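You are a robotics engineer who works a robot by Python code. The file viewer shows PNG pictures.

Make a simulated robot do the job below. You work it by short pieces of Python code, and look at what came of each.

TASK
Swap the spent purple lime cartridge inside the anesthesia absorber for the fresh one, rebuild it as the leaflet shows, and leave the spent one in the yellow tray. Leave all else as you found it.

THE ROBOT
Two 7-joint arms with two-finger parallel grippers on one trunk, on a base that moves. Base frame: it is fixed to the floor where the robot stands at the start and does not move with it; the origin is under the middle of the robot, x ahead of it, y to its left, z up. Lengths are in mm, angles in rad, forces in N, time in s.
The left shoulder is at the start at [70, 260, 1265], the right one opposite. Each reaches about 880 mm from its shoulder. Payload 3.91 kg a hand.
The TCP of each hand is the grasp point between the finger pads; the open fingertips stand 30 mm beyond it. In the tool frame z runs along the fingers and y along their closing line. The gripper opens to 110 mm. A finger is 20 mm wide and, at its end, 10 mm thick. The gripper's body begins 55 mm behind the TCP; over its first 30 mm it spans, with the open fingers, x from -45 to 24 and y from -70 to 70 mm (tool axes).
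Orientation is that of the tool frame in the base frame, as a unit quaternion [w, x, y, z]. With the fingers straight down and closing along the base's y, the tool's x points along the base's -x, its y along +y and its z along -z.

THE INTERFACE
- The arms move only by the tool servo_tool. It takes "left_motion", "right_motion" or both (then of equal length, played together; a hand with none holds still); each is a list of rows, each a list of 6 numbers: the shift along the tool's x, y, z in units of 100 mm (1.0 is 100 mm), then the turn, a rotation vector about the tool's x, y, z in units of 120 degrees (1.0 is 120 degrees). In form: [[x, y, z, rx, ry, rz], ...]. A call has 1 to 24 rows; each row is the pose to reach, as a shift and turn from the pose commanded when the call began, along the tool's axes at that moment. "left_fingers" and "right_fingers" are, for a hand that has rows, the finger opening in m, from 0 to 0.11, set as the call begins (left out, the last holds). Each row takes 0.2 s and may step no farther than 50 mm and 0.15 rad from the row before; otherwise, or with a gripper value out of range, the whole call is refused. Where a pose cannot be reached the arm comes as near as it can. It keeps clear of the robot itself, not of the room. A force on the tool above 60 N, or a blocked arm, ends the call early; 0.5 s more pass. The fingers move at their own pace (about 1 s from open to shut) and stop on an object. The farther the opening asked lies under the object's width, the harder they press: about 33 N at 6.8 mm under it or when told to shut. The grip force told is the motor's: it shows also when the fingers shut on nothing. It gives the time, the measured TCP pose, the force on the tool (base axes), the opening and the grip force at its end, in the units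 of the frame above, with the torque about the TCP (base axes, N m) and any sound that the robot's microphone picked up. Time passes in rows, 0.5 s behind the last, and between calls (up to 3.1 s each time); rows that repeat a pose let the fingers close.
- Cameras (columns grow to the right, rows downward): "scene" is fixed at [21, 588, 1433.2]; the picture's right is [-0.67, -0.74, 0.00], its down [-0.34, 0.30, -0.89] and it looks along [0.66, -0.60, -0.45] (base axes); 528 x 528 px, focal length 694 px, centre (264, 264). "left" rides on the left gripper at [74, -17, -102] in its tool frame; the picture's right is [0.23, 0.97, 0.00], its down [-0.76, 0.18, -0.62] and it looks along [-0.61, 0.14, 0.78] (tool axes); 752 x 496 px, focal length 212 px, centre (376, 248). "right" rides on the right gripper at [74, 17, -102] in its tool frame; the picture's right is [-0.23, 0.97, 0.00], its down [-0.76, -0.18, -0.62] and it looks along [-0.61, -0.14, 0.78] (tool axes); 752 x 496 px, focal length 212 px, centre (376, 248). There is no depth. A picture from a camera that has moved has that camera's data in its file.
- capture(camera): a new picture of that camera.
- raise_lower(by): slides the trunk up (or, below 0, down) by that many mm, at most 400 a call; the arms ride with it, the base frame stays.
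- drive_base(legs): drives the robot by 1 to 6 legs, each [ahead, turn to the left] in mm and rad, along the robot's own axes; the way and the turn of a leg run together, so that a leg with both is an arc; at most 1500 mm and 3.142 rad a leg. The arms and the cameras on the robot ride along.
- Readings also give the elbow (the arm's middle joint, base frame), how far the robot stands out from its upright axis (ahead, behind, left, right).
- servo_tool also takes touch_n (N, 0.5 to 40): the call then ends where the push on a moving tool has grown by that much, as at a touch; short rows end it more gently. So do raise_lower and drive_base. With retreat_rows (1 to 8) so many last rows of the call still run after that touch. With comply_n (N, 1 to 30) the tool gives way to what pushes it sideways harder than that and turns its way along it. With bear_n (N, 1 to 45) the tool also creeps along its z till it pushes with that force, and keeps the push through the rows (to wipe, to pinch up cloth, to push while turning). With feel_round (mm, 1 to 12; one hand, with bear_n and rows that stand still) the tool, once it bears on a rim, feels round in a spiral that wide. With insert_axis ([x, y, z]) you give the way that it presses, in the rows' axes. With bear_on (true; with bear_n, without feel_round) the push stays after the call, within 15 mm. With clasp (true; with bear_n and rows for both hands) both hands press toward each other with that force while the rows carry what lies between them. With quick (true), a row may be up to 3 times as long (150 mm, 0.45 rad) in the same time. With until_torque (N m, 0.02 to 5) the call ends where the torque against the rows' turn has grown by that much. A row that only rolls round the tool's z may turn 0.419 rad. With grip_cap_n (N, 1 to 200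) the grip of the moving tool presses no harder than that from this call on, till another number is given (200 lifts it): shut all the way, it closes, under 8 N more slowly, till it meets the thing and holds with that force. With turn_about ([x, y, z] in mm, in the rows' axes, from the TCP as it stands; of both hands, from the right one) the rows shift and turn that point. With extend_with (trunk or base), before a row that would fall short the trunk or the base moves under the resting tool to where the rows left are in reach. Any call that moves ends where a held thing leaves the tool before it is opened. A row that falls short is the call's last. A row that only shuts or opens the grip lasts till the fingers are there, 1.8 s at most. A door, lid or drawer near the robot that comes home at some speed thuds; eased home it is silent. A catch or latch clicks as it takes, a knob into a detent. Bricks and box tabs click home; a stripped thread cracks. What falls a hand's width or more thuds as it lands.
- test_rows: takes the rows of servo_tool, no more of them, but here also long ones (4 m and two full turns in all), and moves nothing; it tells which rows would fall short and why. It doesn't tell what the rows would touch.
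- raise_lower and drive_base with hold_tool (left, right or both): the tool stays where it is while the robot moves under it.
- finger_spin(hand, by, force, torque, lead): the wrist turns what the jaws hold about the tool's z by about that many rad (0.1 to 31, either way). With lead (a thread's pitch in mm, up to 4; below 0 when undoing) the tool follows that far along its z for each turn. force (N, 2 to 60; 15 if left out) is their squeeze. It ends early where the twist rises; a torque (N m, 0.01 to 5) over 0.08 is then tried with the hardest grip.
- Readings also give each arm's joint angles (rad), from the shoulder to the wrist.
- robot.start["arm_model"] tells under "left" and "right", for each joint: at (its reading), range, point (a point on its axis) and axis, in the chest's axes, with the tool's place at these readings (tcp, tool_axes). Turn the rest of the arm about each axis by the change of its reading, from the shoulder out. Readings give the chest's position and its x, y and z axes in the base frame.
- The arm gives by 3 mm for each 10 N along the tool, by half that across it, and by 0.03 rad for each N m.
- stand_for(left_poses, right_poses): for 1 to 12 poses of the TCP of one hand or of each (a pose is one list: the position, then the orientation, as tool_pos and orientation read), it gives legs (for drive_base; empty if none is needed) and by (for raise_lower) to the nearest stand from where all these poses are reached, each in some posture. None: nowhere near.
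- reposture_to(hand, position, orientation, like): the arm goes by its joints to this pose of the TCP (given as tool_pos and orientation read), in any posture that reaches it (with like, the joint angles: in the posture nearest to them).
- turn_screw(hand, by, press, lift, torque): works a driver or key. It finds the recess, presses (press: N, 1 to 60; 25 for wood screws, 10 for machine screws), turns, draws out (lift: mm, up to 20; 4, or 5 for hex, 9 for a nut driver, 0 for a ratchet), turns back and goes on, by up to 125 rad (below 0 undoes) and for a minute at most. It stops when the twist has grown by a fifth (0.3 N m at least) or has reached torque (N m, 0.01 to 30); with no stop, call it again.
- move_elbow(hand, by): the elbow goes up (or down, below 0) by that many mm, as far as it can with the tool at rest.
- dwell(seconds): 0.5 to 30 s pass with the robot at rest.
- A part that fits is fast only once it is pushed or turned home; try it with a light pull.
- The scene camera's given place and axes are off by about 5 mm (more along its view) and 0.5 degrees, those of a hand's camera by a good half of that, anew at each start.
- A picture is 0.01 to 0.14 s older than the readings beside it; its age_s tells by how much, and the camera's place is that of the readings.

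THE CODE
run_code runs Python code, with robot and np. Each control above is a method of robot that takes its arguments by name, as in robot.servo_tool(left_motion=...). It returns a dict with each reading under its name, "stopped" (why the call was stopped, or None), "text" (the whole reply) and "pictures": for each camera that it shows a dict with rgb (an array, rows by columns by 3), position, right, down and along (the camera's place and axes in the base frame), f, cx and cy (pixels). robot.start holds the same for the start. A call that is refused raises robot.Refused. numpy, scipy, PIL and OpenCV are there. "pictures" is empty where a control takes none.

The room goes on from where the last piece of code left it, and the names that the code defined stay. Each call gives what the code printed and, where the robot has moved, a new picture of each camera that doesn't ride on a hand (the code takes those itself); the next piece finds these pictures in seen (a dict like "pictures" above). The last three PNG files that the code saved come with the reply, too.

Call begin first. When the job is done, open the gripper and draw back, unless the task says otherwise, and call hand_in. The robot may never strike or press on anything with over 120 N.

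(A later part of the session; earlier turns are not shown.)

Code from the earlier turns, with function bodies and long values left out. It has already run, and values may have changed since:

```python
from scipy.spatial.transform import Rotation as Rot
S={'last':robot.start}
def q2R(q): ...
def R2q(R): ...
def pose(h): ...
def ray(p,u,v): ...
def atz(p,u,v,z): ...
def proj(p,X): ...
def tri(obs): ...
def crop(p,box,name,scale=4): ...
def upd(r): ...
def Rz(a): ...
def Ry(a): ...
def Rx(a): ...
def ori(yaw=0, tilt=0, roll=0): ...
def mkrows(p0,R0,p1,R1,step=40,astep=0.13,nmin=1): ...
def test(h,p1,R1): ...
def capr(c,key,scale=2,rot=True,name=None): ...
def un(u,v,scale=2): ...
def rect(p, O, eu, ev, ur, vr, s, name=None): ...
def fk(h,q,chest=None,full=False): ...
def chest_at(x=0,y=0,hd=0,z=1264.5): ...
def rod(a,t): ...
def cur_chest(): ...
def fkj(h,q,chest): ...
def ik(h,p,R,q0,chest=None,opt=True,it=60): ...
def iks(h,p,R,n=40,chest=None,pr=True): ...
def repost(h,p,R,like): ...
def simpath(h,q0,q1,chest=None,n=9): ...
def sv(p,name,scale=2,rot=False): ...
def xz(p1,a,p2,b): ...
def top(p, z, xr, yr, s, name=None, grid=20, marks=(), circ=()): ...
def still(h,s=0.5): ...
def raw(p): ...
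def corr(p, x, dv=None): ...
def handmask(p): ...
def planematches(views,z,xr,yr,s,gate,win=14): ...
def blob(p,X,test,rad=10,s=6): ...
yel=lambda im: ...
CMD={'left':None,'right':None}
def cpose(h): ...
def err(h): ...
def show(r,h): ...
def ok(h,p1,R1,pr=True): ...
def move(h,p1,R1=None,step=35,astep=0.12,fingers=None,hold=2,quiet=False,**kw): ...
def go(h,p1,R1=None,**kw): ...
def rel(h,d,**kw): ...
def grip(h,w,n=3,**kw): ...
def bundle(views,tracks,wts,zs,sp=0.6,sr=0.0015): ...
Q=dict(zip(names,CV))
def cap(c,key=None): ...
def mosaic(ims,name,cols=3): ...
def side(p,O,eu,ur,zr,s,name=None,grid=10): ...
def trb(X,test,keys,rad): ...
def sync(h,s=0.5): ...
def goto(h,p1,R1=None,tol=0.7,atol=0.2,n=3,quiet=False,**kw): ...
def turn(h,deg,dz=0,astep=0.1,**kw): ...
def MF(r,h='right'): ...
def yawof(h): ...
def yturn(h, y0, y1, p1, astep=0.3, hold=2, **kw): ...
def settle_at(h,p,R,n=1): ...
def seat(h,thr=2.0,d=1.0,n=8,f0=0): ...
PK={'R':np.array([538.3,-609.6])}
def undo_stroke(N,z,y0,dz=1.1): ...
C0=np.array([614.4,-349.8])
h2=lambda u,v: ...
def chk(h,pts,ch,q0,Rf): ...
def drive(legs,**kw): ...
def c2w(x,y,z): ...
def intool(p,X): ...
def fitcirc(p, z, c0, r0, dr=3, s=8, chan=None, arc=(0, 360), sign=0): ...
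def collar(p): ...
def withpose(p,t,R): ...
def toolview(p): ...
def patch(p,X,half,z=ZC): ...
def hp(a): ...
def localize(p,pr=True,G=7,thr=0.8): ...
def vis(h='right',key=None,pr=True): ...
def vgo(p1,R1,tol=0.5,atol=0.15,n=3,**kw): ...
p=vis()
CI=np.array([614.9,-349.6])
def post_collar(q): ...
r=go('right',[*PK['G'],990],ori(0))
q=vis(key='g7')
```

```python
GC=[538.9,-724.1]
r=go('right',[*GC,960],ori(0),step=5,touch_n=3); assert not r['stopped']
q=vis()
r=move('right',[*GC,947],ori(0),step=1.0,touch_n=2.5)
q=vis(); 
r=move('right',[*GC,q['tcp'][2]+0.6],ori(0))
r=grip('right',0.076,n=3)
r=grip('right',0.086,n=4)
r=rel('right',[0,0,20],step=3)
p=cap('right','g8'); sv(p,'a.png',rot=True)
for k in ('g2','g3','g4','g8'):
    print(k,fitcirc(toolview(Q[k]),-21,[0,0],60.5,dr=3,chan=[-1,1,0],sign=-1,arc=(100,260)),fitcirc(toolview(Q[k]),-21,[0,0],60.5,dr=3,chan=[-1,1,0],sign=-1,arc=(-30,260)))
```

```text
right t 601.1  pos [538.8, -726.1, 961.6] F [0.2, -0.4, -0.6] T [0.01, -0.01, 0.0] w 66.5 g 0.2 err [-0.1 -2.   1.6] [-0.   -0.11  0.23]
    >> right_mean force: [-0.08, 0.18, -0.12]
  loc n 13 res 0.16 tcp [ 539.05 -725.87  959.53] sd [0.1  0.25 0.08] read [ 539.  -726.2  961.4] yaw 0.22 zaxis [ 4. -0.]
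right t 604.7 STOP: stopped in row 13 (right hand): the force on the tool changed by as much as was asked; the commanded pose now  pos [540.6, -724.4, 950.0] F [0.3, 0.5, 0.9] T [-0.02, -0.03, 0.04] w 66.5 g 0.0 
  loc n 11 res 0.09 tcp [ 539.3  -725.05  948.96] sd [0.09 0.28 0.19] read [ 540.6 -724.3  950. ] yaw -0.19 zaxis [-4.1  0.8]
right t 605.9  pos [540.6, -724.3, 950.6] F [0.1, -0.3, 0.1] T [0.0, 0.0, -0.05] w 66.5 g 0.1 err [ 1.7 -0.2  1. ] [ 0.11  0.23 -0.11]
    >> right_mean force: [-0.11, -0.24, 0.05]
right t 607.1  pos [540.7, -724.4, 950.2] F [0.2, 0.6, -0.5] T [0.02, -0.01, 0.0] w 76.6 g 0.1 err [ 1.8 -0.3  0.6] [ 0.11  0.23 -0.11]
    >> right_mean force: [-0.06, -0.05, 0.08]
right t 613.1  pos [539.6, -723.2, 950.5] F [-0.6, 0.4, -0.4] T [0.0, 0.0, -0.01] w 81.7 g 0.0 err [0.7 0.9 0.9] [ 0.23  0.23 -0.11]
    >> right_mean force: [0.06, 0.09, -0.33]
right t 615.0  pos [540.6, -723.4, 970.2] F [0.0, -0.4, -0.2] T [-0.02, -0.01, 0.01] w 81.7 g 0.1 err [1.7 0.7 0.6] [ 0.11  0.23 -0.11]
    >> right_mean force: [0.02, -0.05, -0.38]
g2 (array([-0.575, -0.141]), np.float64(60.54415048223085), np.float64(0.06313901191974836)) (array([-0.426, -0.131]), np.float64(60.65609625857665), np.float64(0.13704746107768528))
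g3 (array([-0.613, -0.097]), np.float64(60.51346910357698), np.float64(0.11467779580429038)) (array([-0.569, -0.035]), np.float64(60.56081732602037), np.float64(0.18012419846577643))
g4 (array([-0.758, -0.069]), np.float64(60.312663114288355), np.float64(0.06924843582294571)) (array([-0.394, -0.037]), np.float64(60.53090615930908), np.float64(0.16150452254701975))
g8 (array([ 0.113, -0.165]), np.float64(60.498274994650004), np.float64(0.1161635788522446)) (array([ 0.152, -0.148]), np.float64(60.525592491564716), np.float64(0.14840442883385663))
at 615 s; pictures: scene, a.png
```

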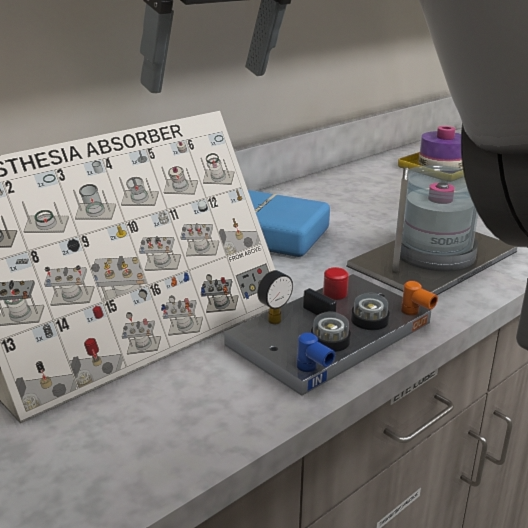

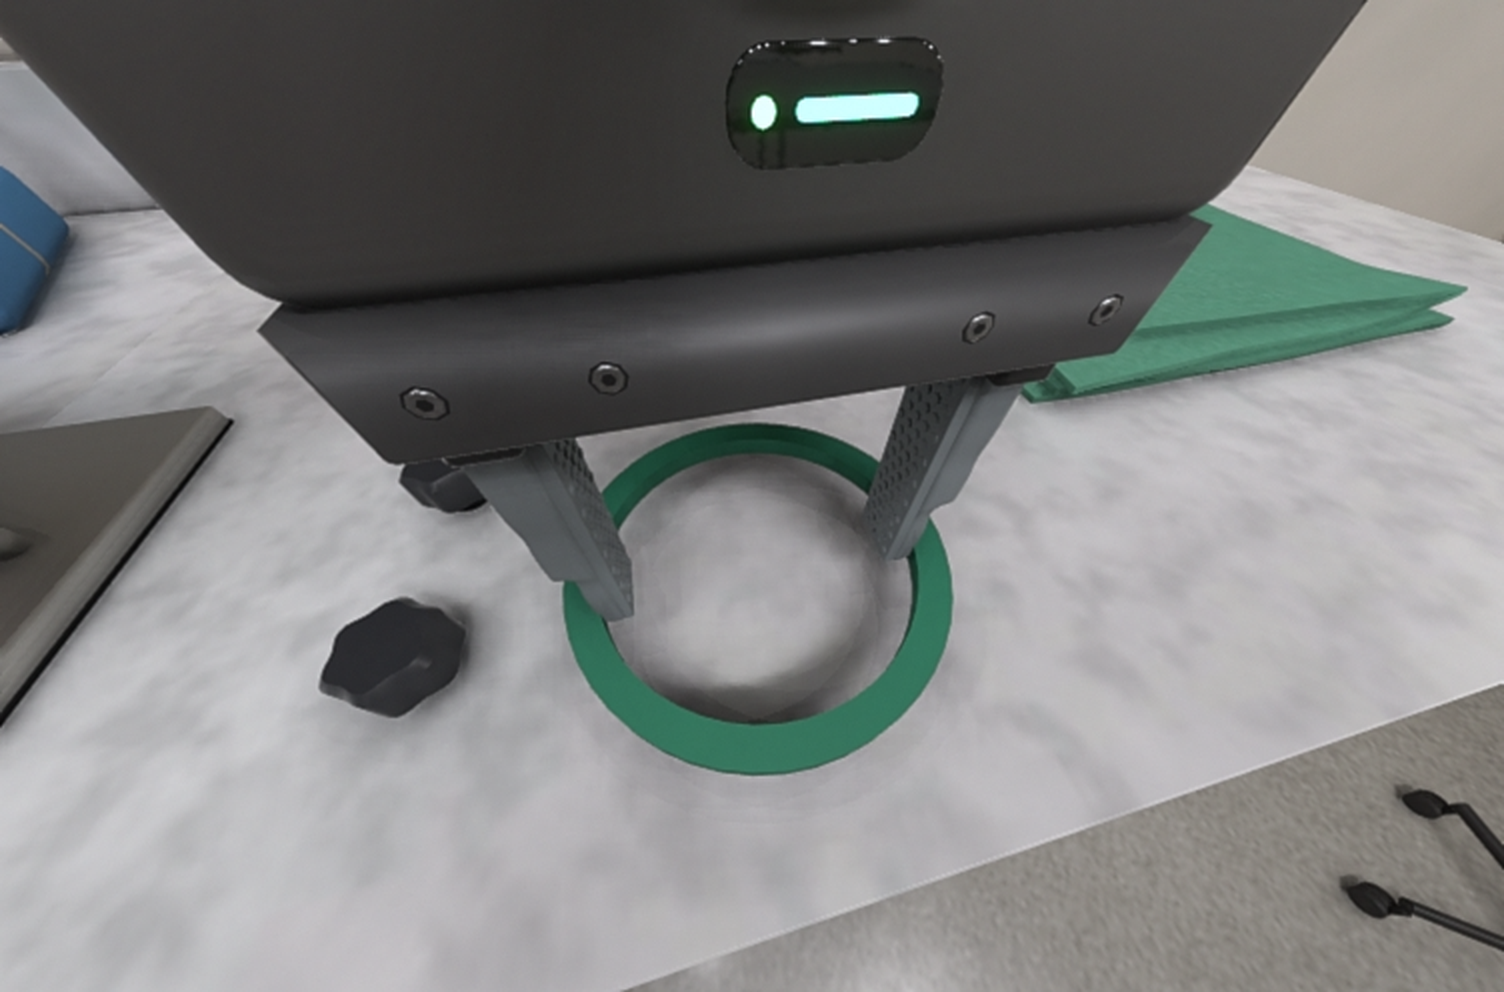

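```python
Q['g0L']=localize(Q['g0'])
print(fitcirc(Q['g1L'],1070.8,C0,60.5,dr=3,chan=[-1,1,0],sign=-1,arc=(-30,260)),fitcirc(Q['g0L'],1070.8,C0,60.5,dr=3,chan=[-1,1,0],sign=-1,arc=(60,280)))
r=go('right',[540,-724,1170],ori(0),step=22)
r=go('right',[*C0,1170],ori(0),step=22)
r=go('right',[*C0,1106],ori(0),step=8,touch_n=3)
q=vis(key='g9'); sv(q,'a.png',rot=True)
mosaic([top(x,1068,(534,694),(-430,-270),4.5,grid=20,circ=[(*C0,61.5),(*C0,66)]) for x in (Q['i3'],Q['g1L'])],'b.png',2)
```

```text
loc n 18 res 0.09 tcp [ 545.06 -334.59 1160.48] sd [0.57 0.33 0.3 ] read [ 545.4 -334.6 1161.4] yaw 179.81 zaxis [1.3 1.3]
(array([ 614.152, -348.943]), np.float64(60.60978307517659), np.float64(0.11478422746806416)) (array([ 614.065, -350.185]), np.float64(60.622042569712555), np.float64(0.11776811822715416))
right t 617.7  pos [541.3, -724.9, 1170.5] F [0.4, -0.4, -0.5] T [-0.04, -0.01, -0.02] w 81.7 g 0.1 err [ 1.3 -0.9  0.5] [ 0.23  0.23 -0.11]
    >> right_mean force: [-0.13, 0.07, -0.05]
right t 622.1  pos [616.4, -351.7, 1170.5] F [0.8, 0.3, -0.3] T [0.02, -0.05, -0.02] w 81.7 g 0.1 err [ 2.  -1.9  0.5] [ 0.23  0.23 -0.11]
    >> right_mean force: [0.09, 0.36, -0.29]
right t 625.1  pos [616.3, -350.6, 1106.0] F [0.3, -0.1, -0.1] T [0.02, 0.01, 0.0] w 81.7 g 0.0 err [ 1.9 -0.8  0. ] [ 0.23  0.23 -0.11]
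    >> right_mean force: [0.38, 0.33, -0.42]
  loc n 50 res 0.16 tcp [ 616.85 -349.17 1105.87] sd [0.26 0.19 0.22] read [ 616.3 -350.6 1106.1] yaw -0.17 zaxis [-6.3  2. ]
at 626 s; pictures: scene, a.png, b.png
```

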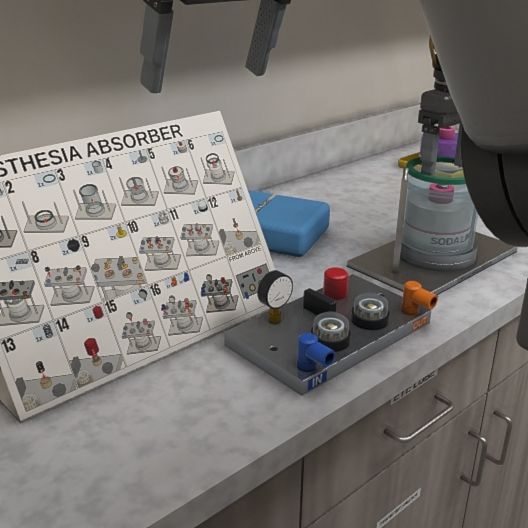

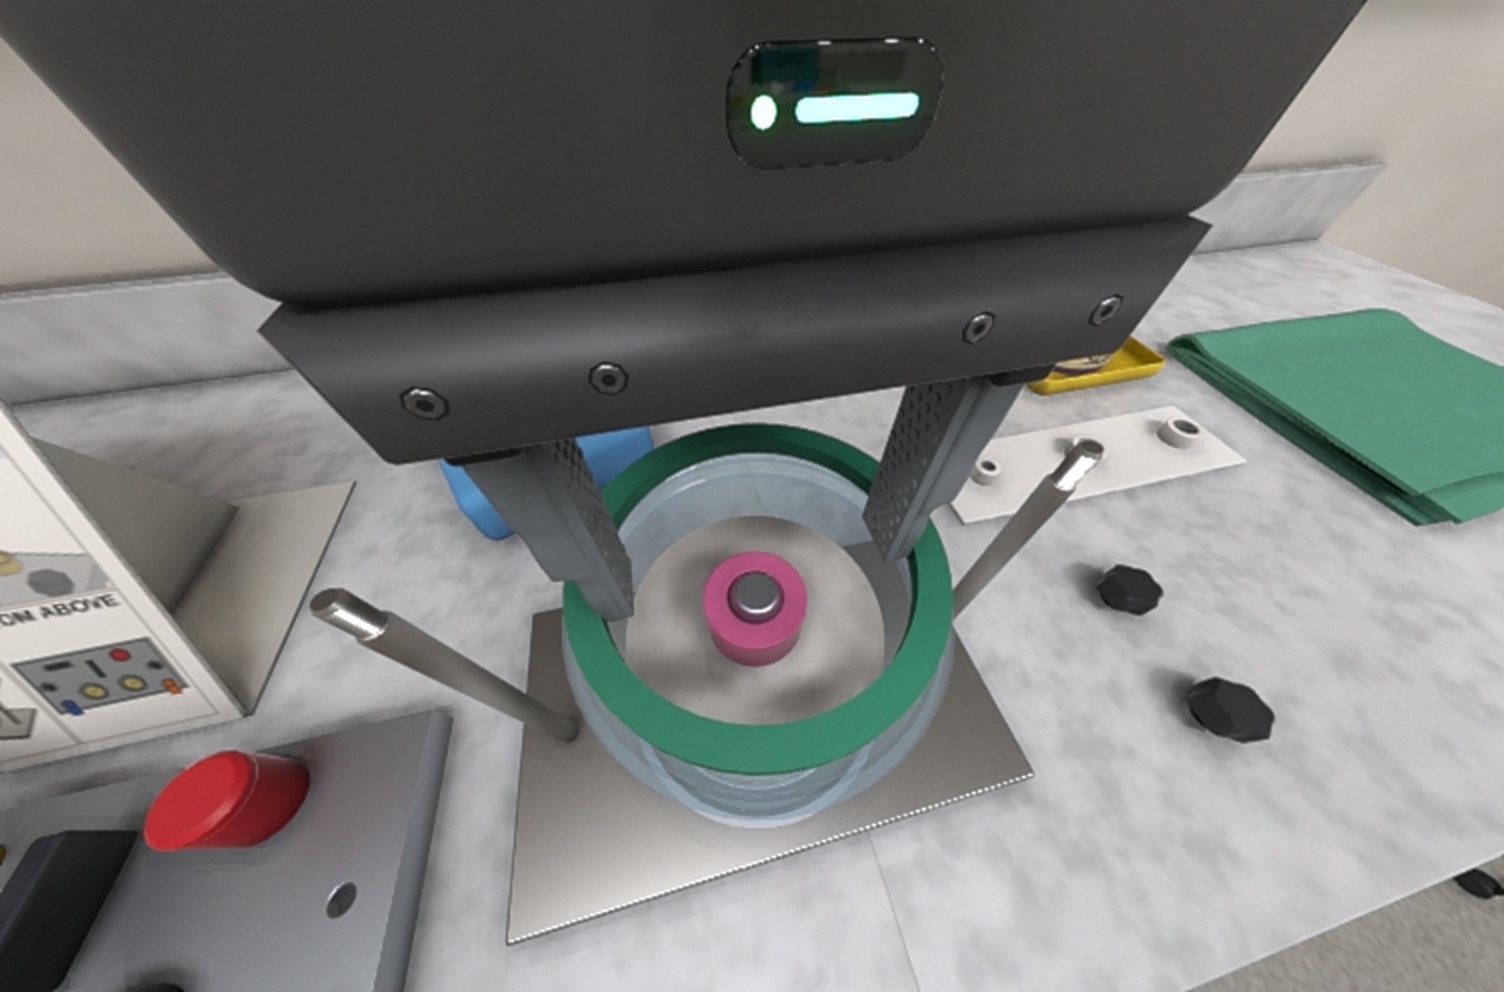

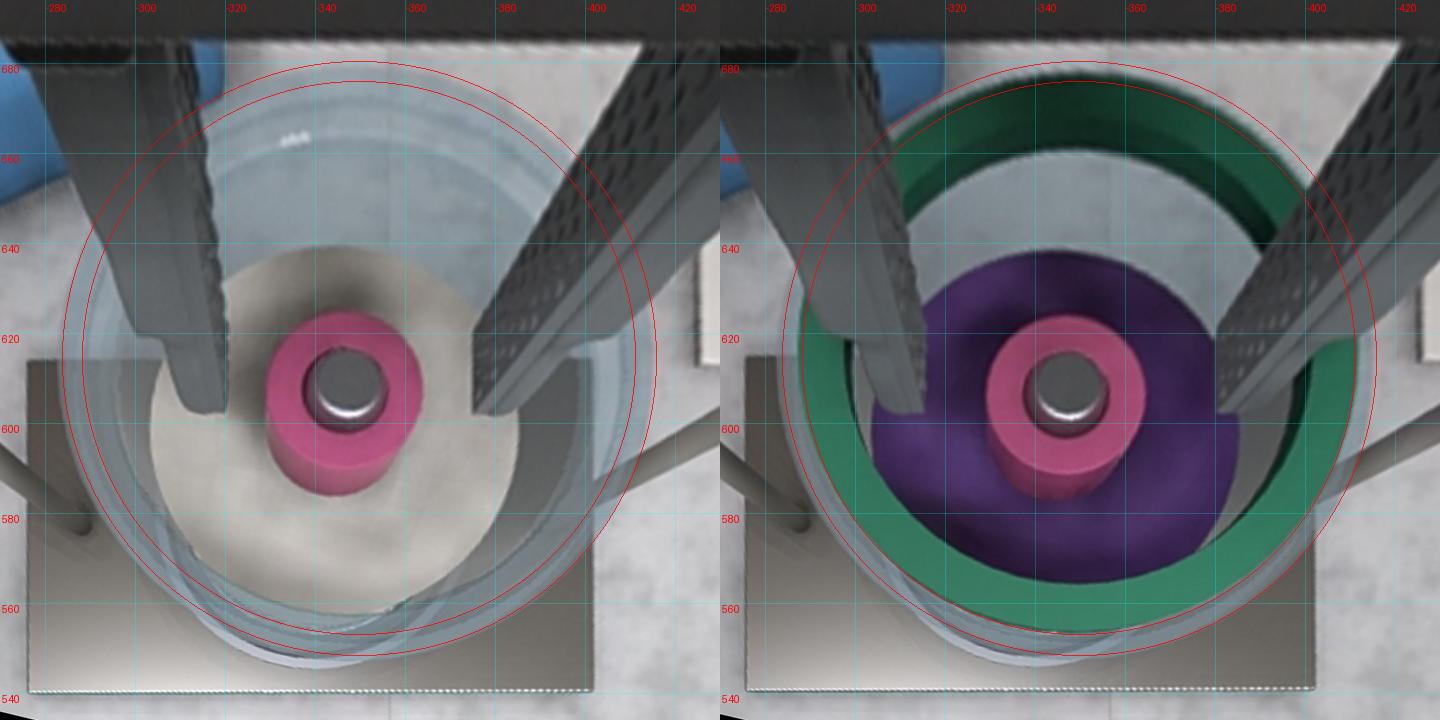

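```python
GT=[614.3,-348.9]
r=move('right',[*GT,1102],ori(0),quiet=True)
q=vgo([*GT,1102],ori(0),tol=0.6,n=4)
r=move('right',[*GT,1087],ori(0),step=1.0,touch_n=2.5)
q=vis(key='g10'); sv(q,'a.png',rot=True)
```

```text
loc n 53 res 0.14 tcp [ 613.87 -348.67 1102.99] sd [0.24 0.17 0.2 ] read [ 613.4 -349.5 1103.5] yaw -0.13 zaxis [ 0.6 -3.7]
  loc n 48 res 0.14 tcp [ 614.84 -348.46 1101.81] sd [0.24 0.17 0.19] read [ 615.3 -349.7 1101.5] yaw 0.35 zaxis [ 0.6 -3.8]
  loc n 50 res 0.13 tcp [ 614.06 -349.58 1101.55] sd [0.25 0.18 0.2 ] read [ 614.7 -350.4 1101.8] yaw -0.14 zaxis [6.7 3. ]
  loc n 53 res 0.15 tcp [ 614.52 -349.42 1101.78] sd [0.24 0.18 0.18] read [ 615.1 -350.  1102.1] yaw -0.13 zaxis [-6.1  2.5]
right t 633.6 STOP: stopped in row 13 (right hand): the force on the tool changed by as much as was asked; the commanded pose now  pos [615.0, -350.1, 1092.7] F [-0.3, 0.0, -0.2] T [-0.01, 0.03, 0.03] w 81.7 g 0.1 
  loc n 50 res 0.11 tcp [ 614.37 -348.15 1092.19] sd [0.24 0.17 0.18] read [ 615.  -350.1 1092.7] yaw 0.39 zaxis [-1.3 -1.4]
at 634 s; pictures: scene, a.png
```

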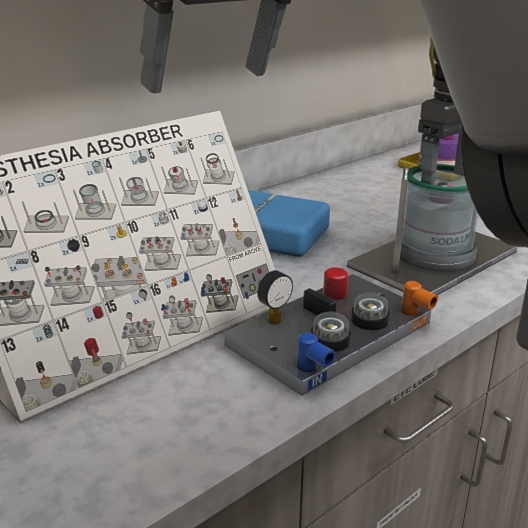

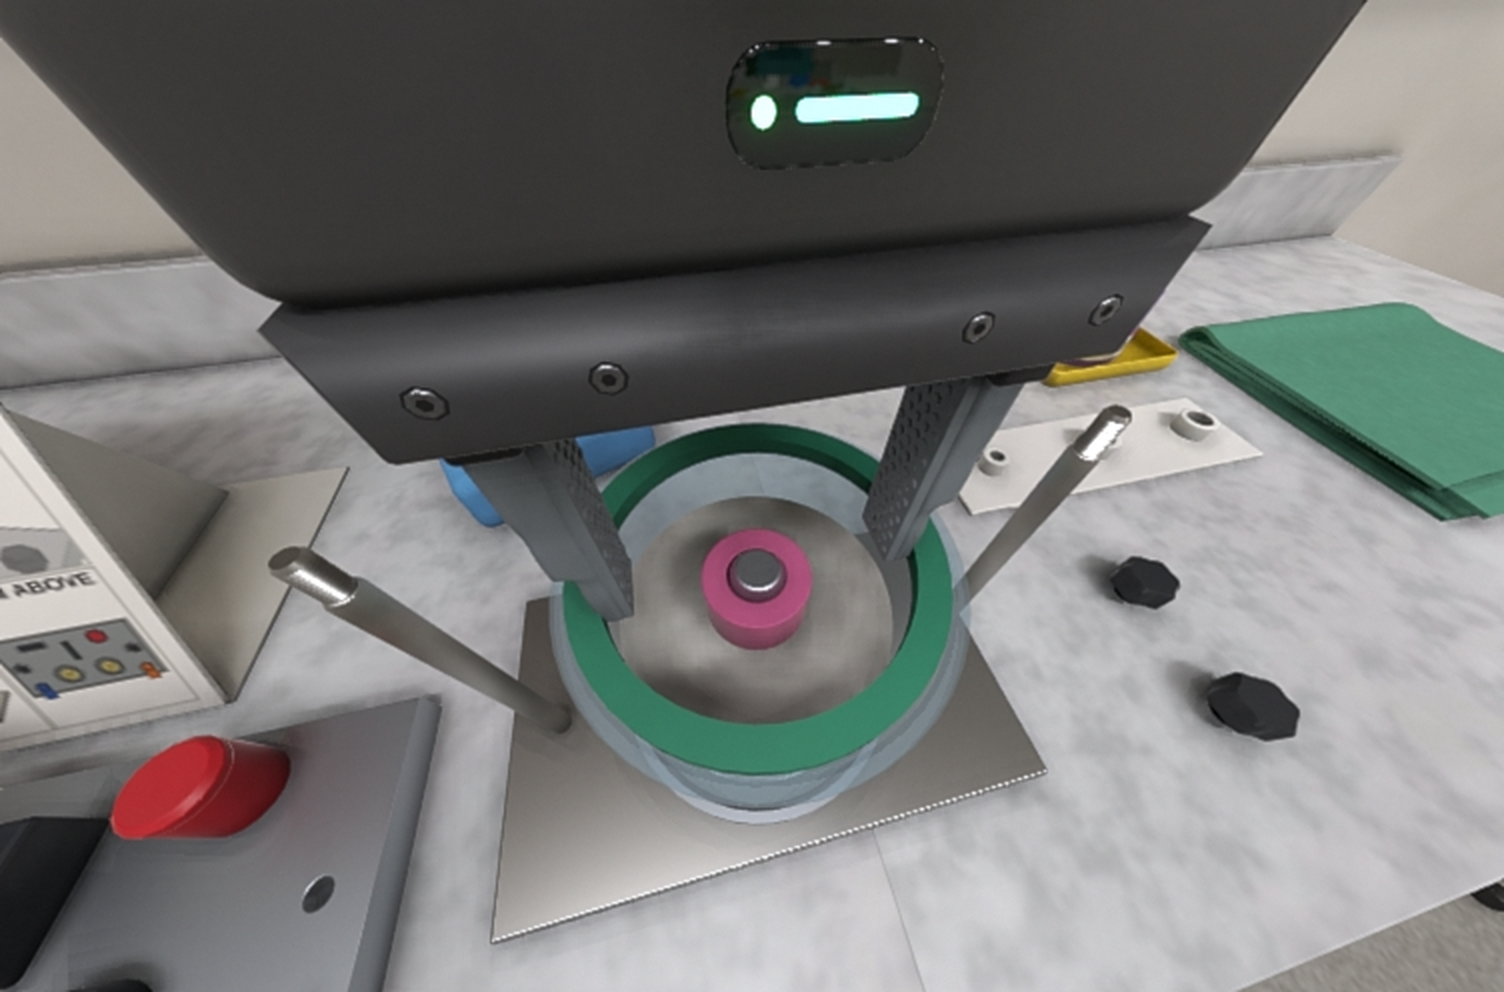

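```python
r=grip('right',0.066,n=4)
q=vis(key='g11'); print(fitcirc(q,1070.8,C0,60.5,dr=3,chan=[-1,1,0],sign=-1,arc=(-30,260)))
r=rel('right',[0,0,20],step=5)
r=rel('right',[0,0,70])
r=yturn('right',0,180,cpose('right')[0],astep=0.3)
r=go('right',[575,-40,1185],ori(180),fingers=0.034)
r=go('right',[575,-39.5,1020],ori(180))
Q['h5L']=localize(Q['h5']); Q['h6L']=localize(Q['h6'])
q=vis(key='h7'); sv(q,'a.png')
```

```text
right t 635.6  pos [612.7, -349.9, 1093.2] F [0.1, -0.2, 0.6] T [0.0, -0.03, -0.02] w 65.8 g 0.1 err [-1.7 -1.8  1. ] [ 0.08 -0.08 -0.05]
    >> right_mean force: [0.07, -0.03, 0.19]
  loc n 50 res 0.12 tcp [ 613.99 -348.86 1091.92] sd [0.23 0.18 0.18] read [ 612.7 -349.9 1093.2] yaw 0.39 zaxis [-1.5 -0.7]
(array([ 613.907, -348.974]), np.float64(60.55447501055942), np.float64(0.18150815276714383))
right t 637.6  pos [612.5, -349.4, 1112.6] F [-0.1, 0.4, -0.8] T [-0.02, -0.02, 0.0] w 65.8 g 0.1 err [-1.5 -0.5  0.7] [ 0.04 -0.09 -0.05]
    >> right_mean force: [-0.3, 0.18, -0.26]
right t 638.9  pos [613.5, -350.8, 1184.7] F [-0.4, 0.7, -0.3] T [0.02, -0.02, -0.02] w 65.8 g 0.1 err [-0.5 -1.9  2.8] [ 0.04 -0.09 -0.05]
    >> right_mean force: [-0.13, 0.08, 0.25]
right t 641.5  pos [613.8, -348.6, 1181.9] F [0.4, 0.0, -0.2] T [-0.03, 0.0, -0.02] w 65.8 g 0.2 err [-0.2  0.3 -0. ] [ 0.15 -0.2  -0.05]
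    >> right_mean force: [-0.09, 0.44, 0.17]
right t 644.2  pos [575.6, -40.8, 1185.2] F [-0.2, 0.4, -0.6] T [0.0, 0.01, -0.03] w 34.3 g 0.1 err [ 0.6 -0.8  0.2] [-0.    0.   -0.23]
    >> right_mean force: [-0.02, 0.11, 0.3]
right t 645.8  pos [574.2, -39.2, 1019.3] F [-0.5, 0.6, 0.0] T [0.02, 0.02, 0.0] w 34.3 g 0.0 err [-0.8  0.3 -0.7] [ 0.    0.   -0.23]
    >> right_mean force: [0.17, 0.35, -0.53]
few 0
few 0
few 0
at 646 s; pictures: scene, a.png
```

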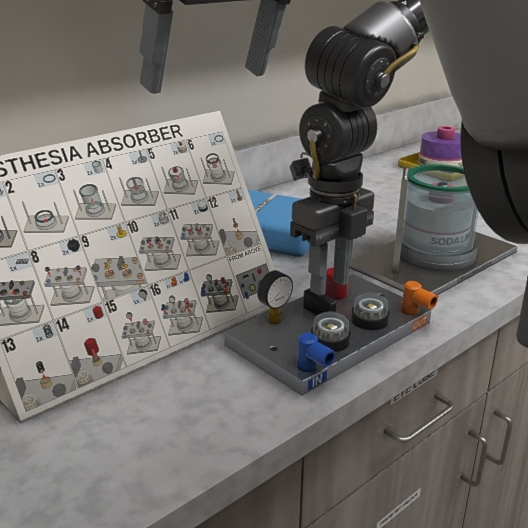

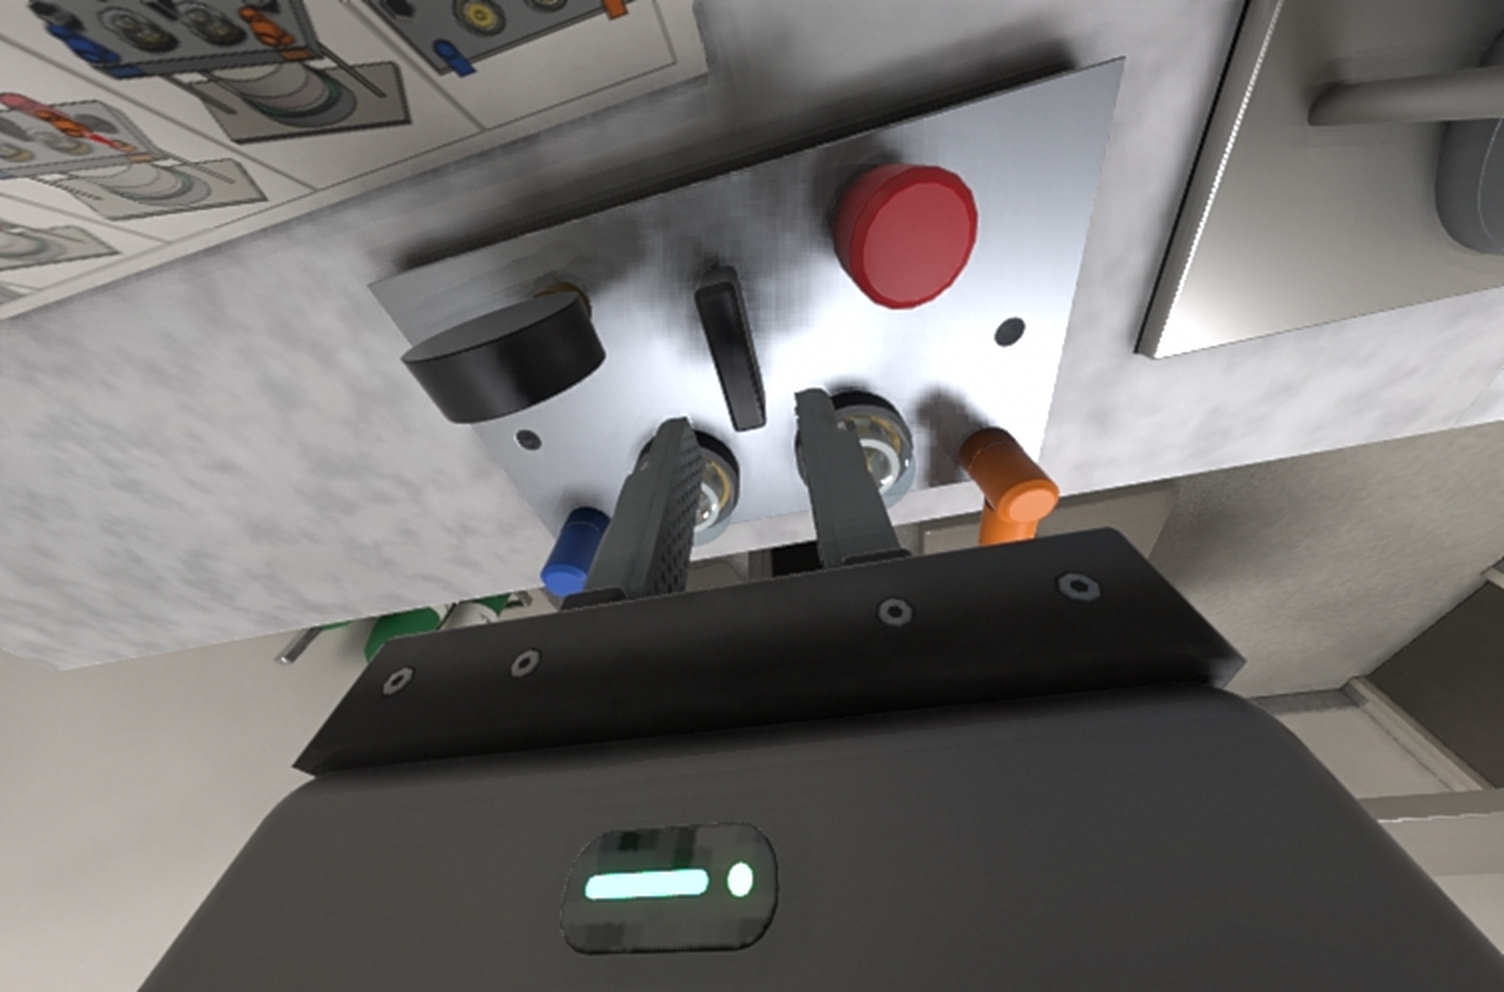

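```python
def toolview180(p): return withpose(p,np.zeros(3),ori(180))
def head_in_hand(p,z=-33.0):
    tv=toolview180(p)
    a=fitcirc(tv,z,[-8,-108],5.7,dr=2.5,sign=1); b=fitcirc(tv,z,[-8,108],5.7,dr=2.5,sign=1,arc=(130,300))
    return a[0].round(2),round(a[1],2),b[0].round(2),round(b[1],2)
print('h3',head_in_hand(Q['h3']),'h5',head_in_hand(Q['h5']))
CMD['right']=None
r=go('right',[575.3,-39.4,990],ori(180),step=6,touch_n=4); assert not r['stopped']
CMD['right']=None
r=go('right',[575.3,-39.4,974.3],ori(180),step=3,touch_n=4); assert not r['stopped']
p=cap('right','h8'); print(head_in_hand(p))
mosaic([top(toolview180(Q[k]),-33,(-40,80),(-140,140),4.5,grid=20,circ=[(-8,-108,5.7),(-8,108,5.7)]) for k in ('h3','h8')],'a.png',1)
```

```text
h3 (array([  -9.  , -108.91]), np.float64(5.66), array([ -8.82, 109.61]), np.float64(5.45)) h5 (array([  -8.95, -108.85]), np.float64(5.75), array([ -8.56, 109.78]), np.float64(5.69))
right t 648.5  pos [576.5, -37.1, 991.9] F [0.3, 0.8, 0.2] T [0.01, 0.01, 0.0] w 34.3 g 0.2 err [1.2 2.3 1.9] [ 0.    0.   -0.23]
    >> right_mean force: [0.12, 0.39, 0.15]
right t 650.8  pos [576.8, -39.3, 973.6] F [-0.8, -0.8, 0.7] T [0.01, -0.02, 0.0] w 34.3 g 0.1 err [ 1.5  0.1 -0.7] [0.   0.   0.23]
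    >> right_mean force: [0.53, -0.49, -0.09]
(array([ -11.68, -109.2 ]), np.float64(5.79), array([ -9.98, 111.08]), np.float64(5.71))
at 651 s; pictures: scene, a.png
```

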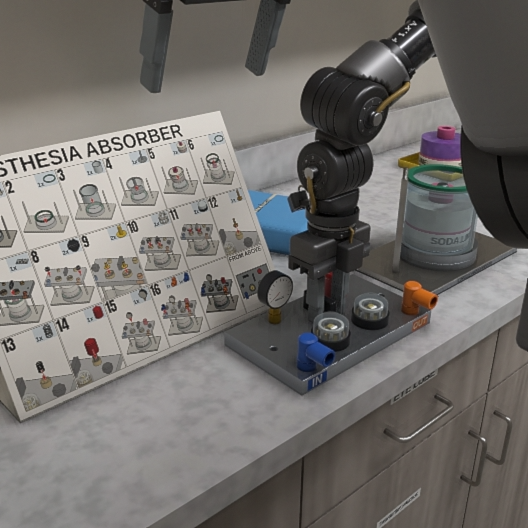

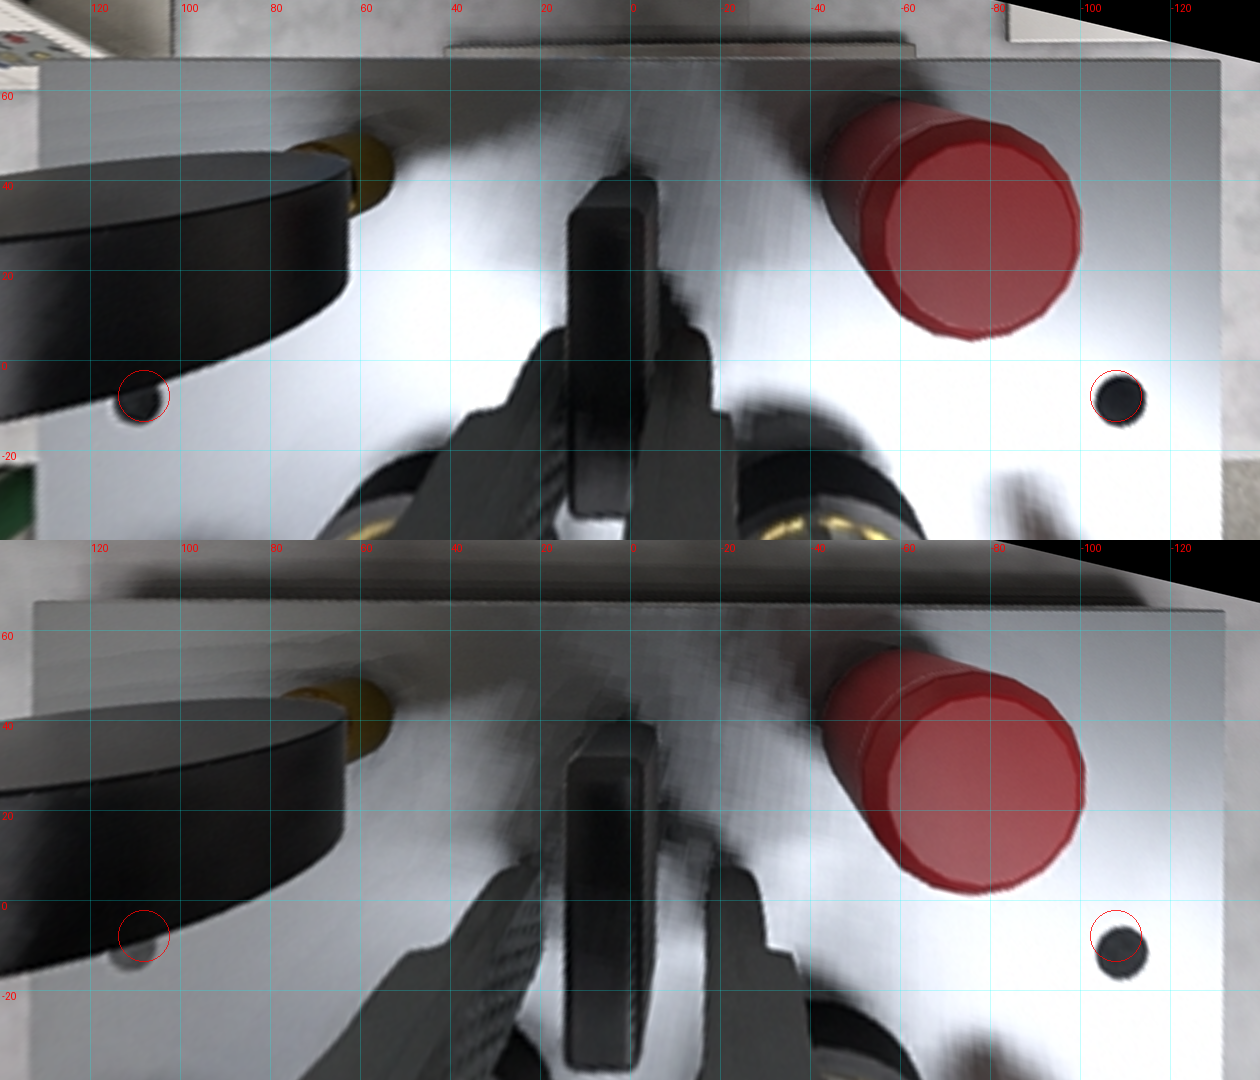

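```python
def headpose(p,z=-31.5):
    tv=toolview180(p)
    for i in range(3):
        a=fitcirc(tv,z,[-8,-108],5.7,dr=2.5,sign=1)[0]; b=fitcirc(tv,z,[-8,108],5.7,dr=2.5,sign=1,arc=(130,300))[0]
        z=tv['position'][2]+(z-tv['position'][2])*216.0/np.linalg.norm(a-b)
    c=(a+b)/2; return np.r_[c,z].round(2),round(np.degrees(np.arctan2(a[0]-b[0],b[1]-a[1])),2)
for k in ('h2','h3','h4','h5','h8'): print(k,headpose(Q[k]))
c,yw=headpose(Q['h8']); c0,yw0=headpose(Q['h3'])
p0,R0=cpose('right')
r=move('right',p0+(c-c0),Rz(yw-yw0)@R0)
print(headpose(cap('right')))
r=grip('right',0.0,n=6)
print(headpose(cap('right')))
r=rel('right',[0,0,10],step=1.5,hold=3)
r=rel('right',[0,0,30],step=6,hold=3)
p=cap('right','h9'); print(headpose(p))
```

```text
h2 (array([ -7.75,   0.21, -31.25]), np.float64(-0.12))
h3 (array([ -8.  ,   0.14, -31.49]), np.float64(-0.05))
h4 (array([ -7.92,   0.18, -31.44]), np.float64(-0.08))
h5 (array([ -7.84,   0.23, -31.45]), np.float64(-0.1))
h8 (array([ -9.25,   0.58, -30.44]), np.float64(-0.46))
right t 651.5  pos [574.3, -39.0, 974.7] F [-0.6, 0.0, 0.8] T [-0.02, -0.03, 0.0] w 34.3 g 0.1 err [ 0.2 -0.  -0.6] [0.   0.   0.07]
    >> right_mean force: [-0.21, -0.58, -0.02]
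(array([ -7.15,   0.23, -31.2 ]), np.float64(0.05))
right t 653.5  pos [574.6, -38.9, 974.6] F [0.4, 0.1, -0.6] T [0.0, -0.01, 0.04] w 13.9 g 33.0 err [ 0.6  0.1 -0.7] [0.   0.   0.07]
    >> right_mean force: [0.21, -0.17, 0.06]
(array([ -7.62,   0.17, -31.15]), np.float64(-0.02))
right t 656.2  pos [574.9, -40.2, 985.7] F [1.0, -0.8, -12.3] T [-0.03, -0.1, 0.03] w 13.9 g 33.7 err [ 0.9 -1.2  0.4] [-0.   -0.11  0.07]
    >> right_mean force: [-0.03, 0.04, -12.52]
right t 658.4  pos [573.6, -40.3, 1014.2] F [0.6, 0.4, -12.3] T [0.03, -0.13, -0.03] w 13.9 g 32.8 err [-0.4 -1.3 -1.1] [-0.   -0.11  0.07]
    >> right_mean force: [-0.25, -0.13, -12.51]
(array([ -7.61,   0.19, -31.12]), np.float64(-0.06))
at 658 s; pictures: scene
```

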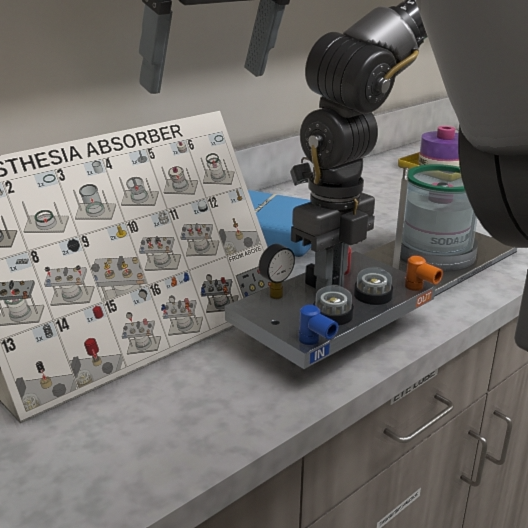

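```python
r=go('right',[575,-40,1200],ori(180),step=16)
r=go('right',[621.6,-349.9,1200],ori(180),step=16)
r=go('right',[621.6,-349.9,1170],ori(180),step=5,touch_n=4)
q=vis(key='h10'); print(headpose(q))
mosaic([top(x,1106.5,(599,629),(y-15,y+15),14,grid=5,circ=[(614,y,4)]) for x in (Q['h0L'],Q['h1L']) for y in (-241.7,-457.7)],'a.png',2)
```

```text
right t 661.3  pos [574.4, -41.6, 1198.9] F [0.0, -0.5, -12.4] T [0.01, -0.07, -0.01] w 13.9 g 33.5 err [-0.6 -1.6 -1.1] [-0.11 -0.11  0.23]
    >> right_mean force: [-0.14, -0.44, -12.45]
right t 666.1  pos [622.4, -351.5, 1198.5] F [0.0, -0.3, -13.2] T [0.01, -0.07, -0.02] w 13.9 g 33.1 err [ 0.8 -1.6 -1.5] [-0.   -0.11  0.23]
    >> right_mean force: [0.46, -0.21, -12.76]
right t 668.8  pos [621.5, -351.4, 1169.5] F [0.3, -0.2, -12.6] T [-0.04, -0.11, 0.04] w 13.9 g 32.8 err [-0.1 -1.5 -0.5] [-0.   -0.11  0.23]
    >> right_mean force: [-0.36, -0.21, -12.58]
  loc n 23 res 0.13 tcp [ 621.61 -351.87 1169.52] sd [0.44 0.57 0.24] read [ 622.  -351.6 1169.8] yaw -179.82 zaxis [1.1 1.7]
(array([ -7.7 ,   0.17, -31.17]), np.float64(-0.09))
at 669 s; pictures: scene, a.png
```

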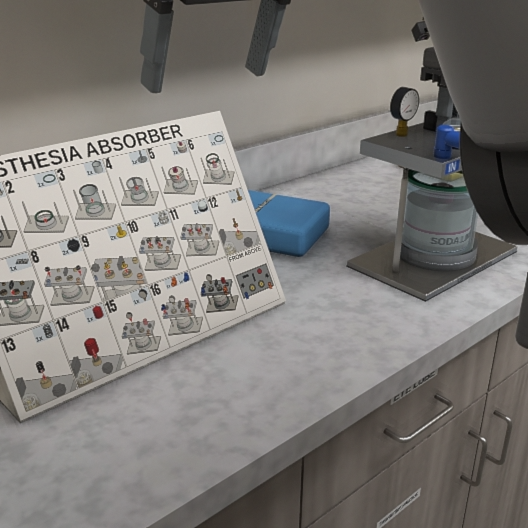

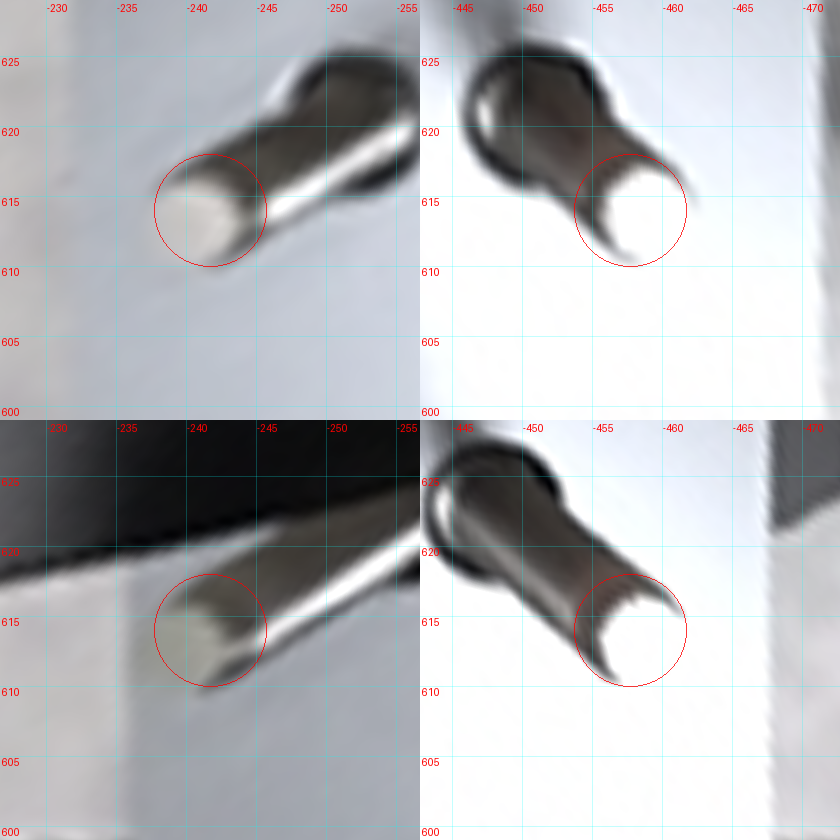

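```python
HT=[621.7,-349.9]
r=move('right',[*HT,1166],ori(180),quiet=True)
q=vgo([*HT,1166],ori(180),tol=0.7,atol=0.12,n=4)
r=move('right',[*HT,1148],ori(180),step=1.2,touch_n=3)
q=vis(key='h11'); show(S['last'],'right')
```

```text
loc n 21 res 0.08 tcp [ 621.64 -349.34 1165.91] sd [0.45 0.58 0.24] read [ 621.3 -348.8 1165.5] yaw -179.80 zaxis [0.5 2.2]
right t 674.2  pos [621.6, -349.7, 1147.6] F [-0.2, 0.2, -14.3] T [-0.02, -0.09, 0.0] w 13.9 g 32.8 err [-0.1  0.2 -0.4] [-0.   -0.23 -0.34]
    >> right_mean force: [-0.25, -0.46, -13.11]
  loc n 21 res 0.10 tcp [ 621.29 -349.93 1148.02] sd [0.43 0.53 0.21] read [ 621.5 -349.7 1147.6] yaw 179.70 zaxis [3.  1.8]
right t 674.7  pos [621.5, -349.7, 1147.6] F [-0.2, 0.4, -13.1] T [-0.01, -0.07, 0.01] w 13.9 g 33.0 err [ 0.2  0.2 -0.4] [-0.11 -0.06 -0.05]
    >> right_mean force: [-0.18, -0.01, -12.64]
at 675 s; pictures: scene
```

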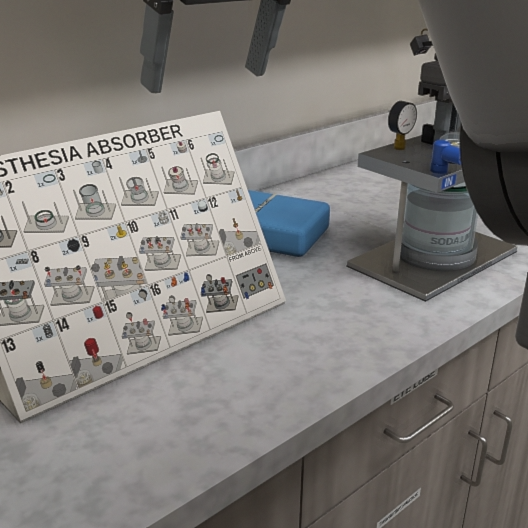

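```python
r=move('right',[621.5,-349.9,1146],Rz(0.17)@q['R'])
q=vis()
r=move('right',[621.6,-349.9,1130],q['R'],step=1.0,touch_n=4)
q=vis(key='h12'); show(S['last'],'right'); sv(q,'a.png')
```

```text
right t 675.4  pos [622.0, -347.5, 1146.3] F [1.1, -0.1, -12.2] T [-0.02, -0.09, 0.02] w 13.9 g 32.9 err [0.5 2.4 0.3] [-0.11  0.06 -0.22]
    >> right_mean force: [0.02, 0.5, -12.71]
  loc n 21 res 0.12 tcp [ 621.5  -349.08 1146.03] sd [0.43 0.55 0.22] read [ 622.  -347.6 1146.5] yaw 179.70 zaxis [2.3 1.3]
right t 679.9  pos [621.8, -351.9, 1130.3] F [-1.9, 0.7, -12.1] T [0.08, -0.02, 0.15] w 13.9 g 32.8 err [ 0.2 -2.   0.3] [0.04 0.13 0.3 ]
    >> right_mean force: [-2.17, 0.45, -11.95]
  loc n 18 res 0.10 tcp [ 621.71 -351.02 1129.84] sd [0.38 0.54 0.2 ] read [ 621.8 -351.9 1130.3] yaw 179.97 zaxis [0.1 4.1]
right t 680.4  pos [621.8, -351.9, 1130.3] F [-2.3, 0.3, -12.1] T [0.07, -0.03, 0.14] w 13.9 g 33.3 err [ 0.1 -0.9  0.5] [-0.12  0.01  0.03]
    >> right_mean force: [-1.26, 0.02, -11.9]
at 680 s; pictures: scene, a.png
```

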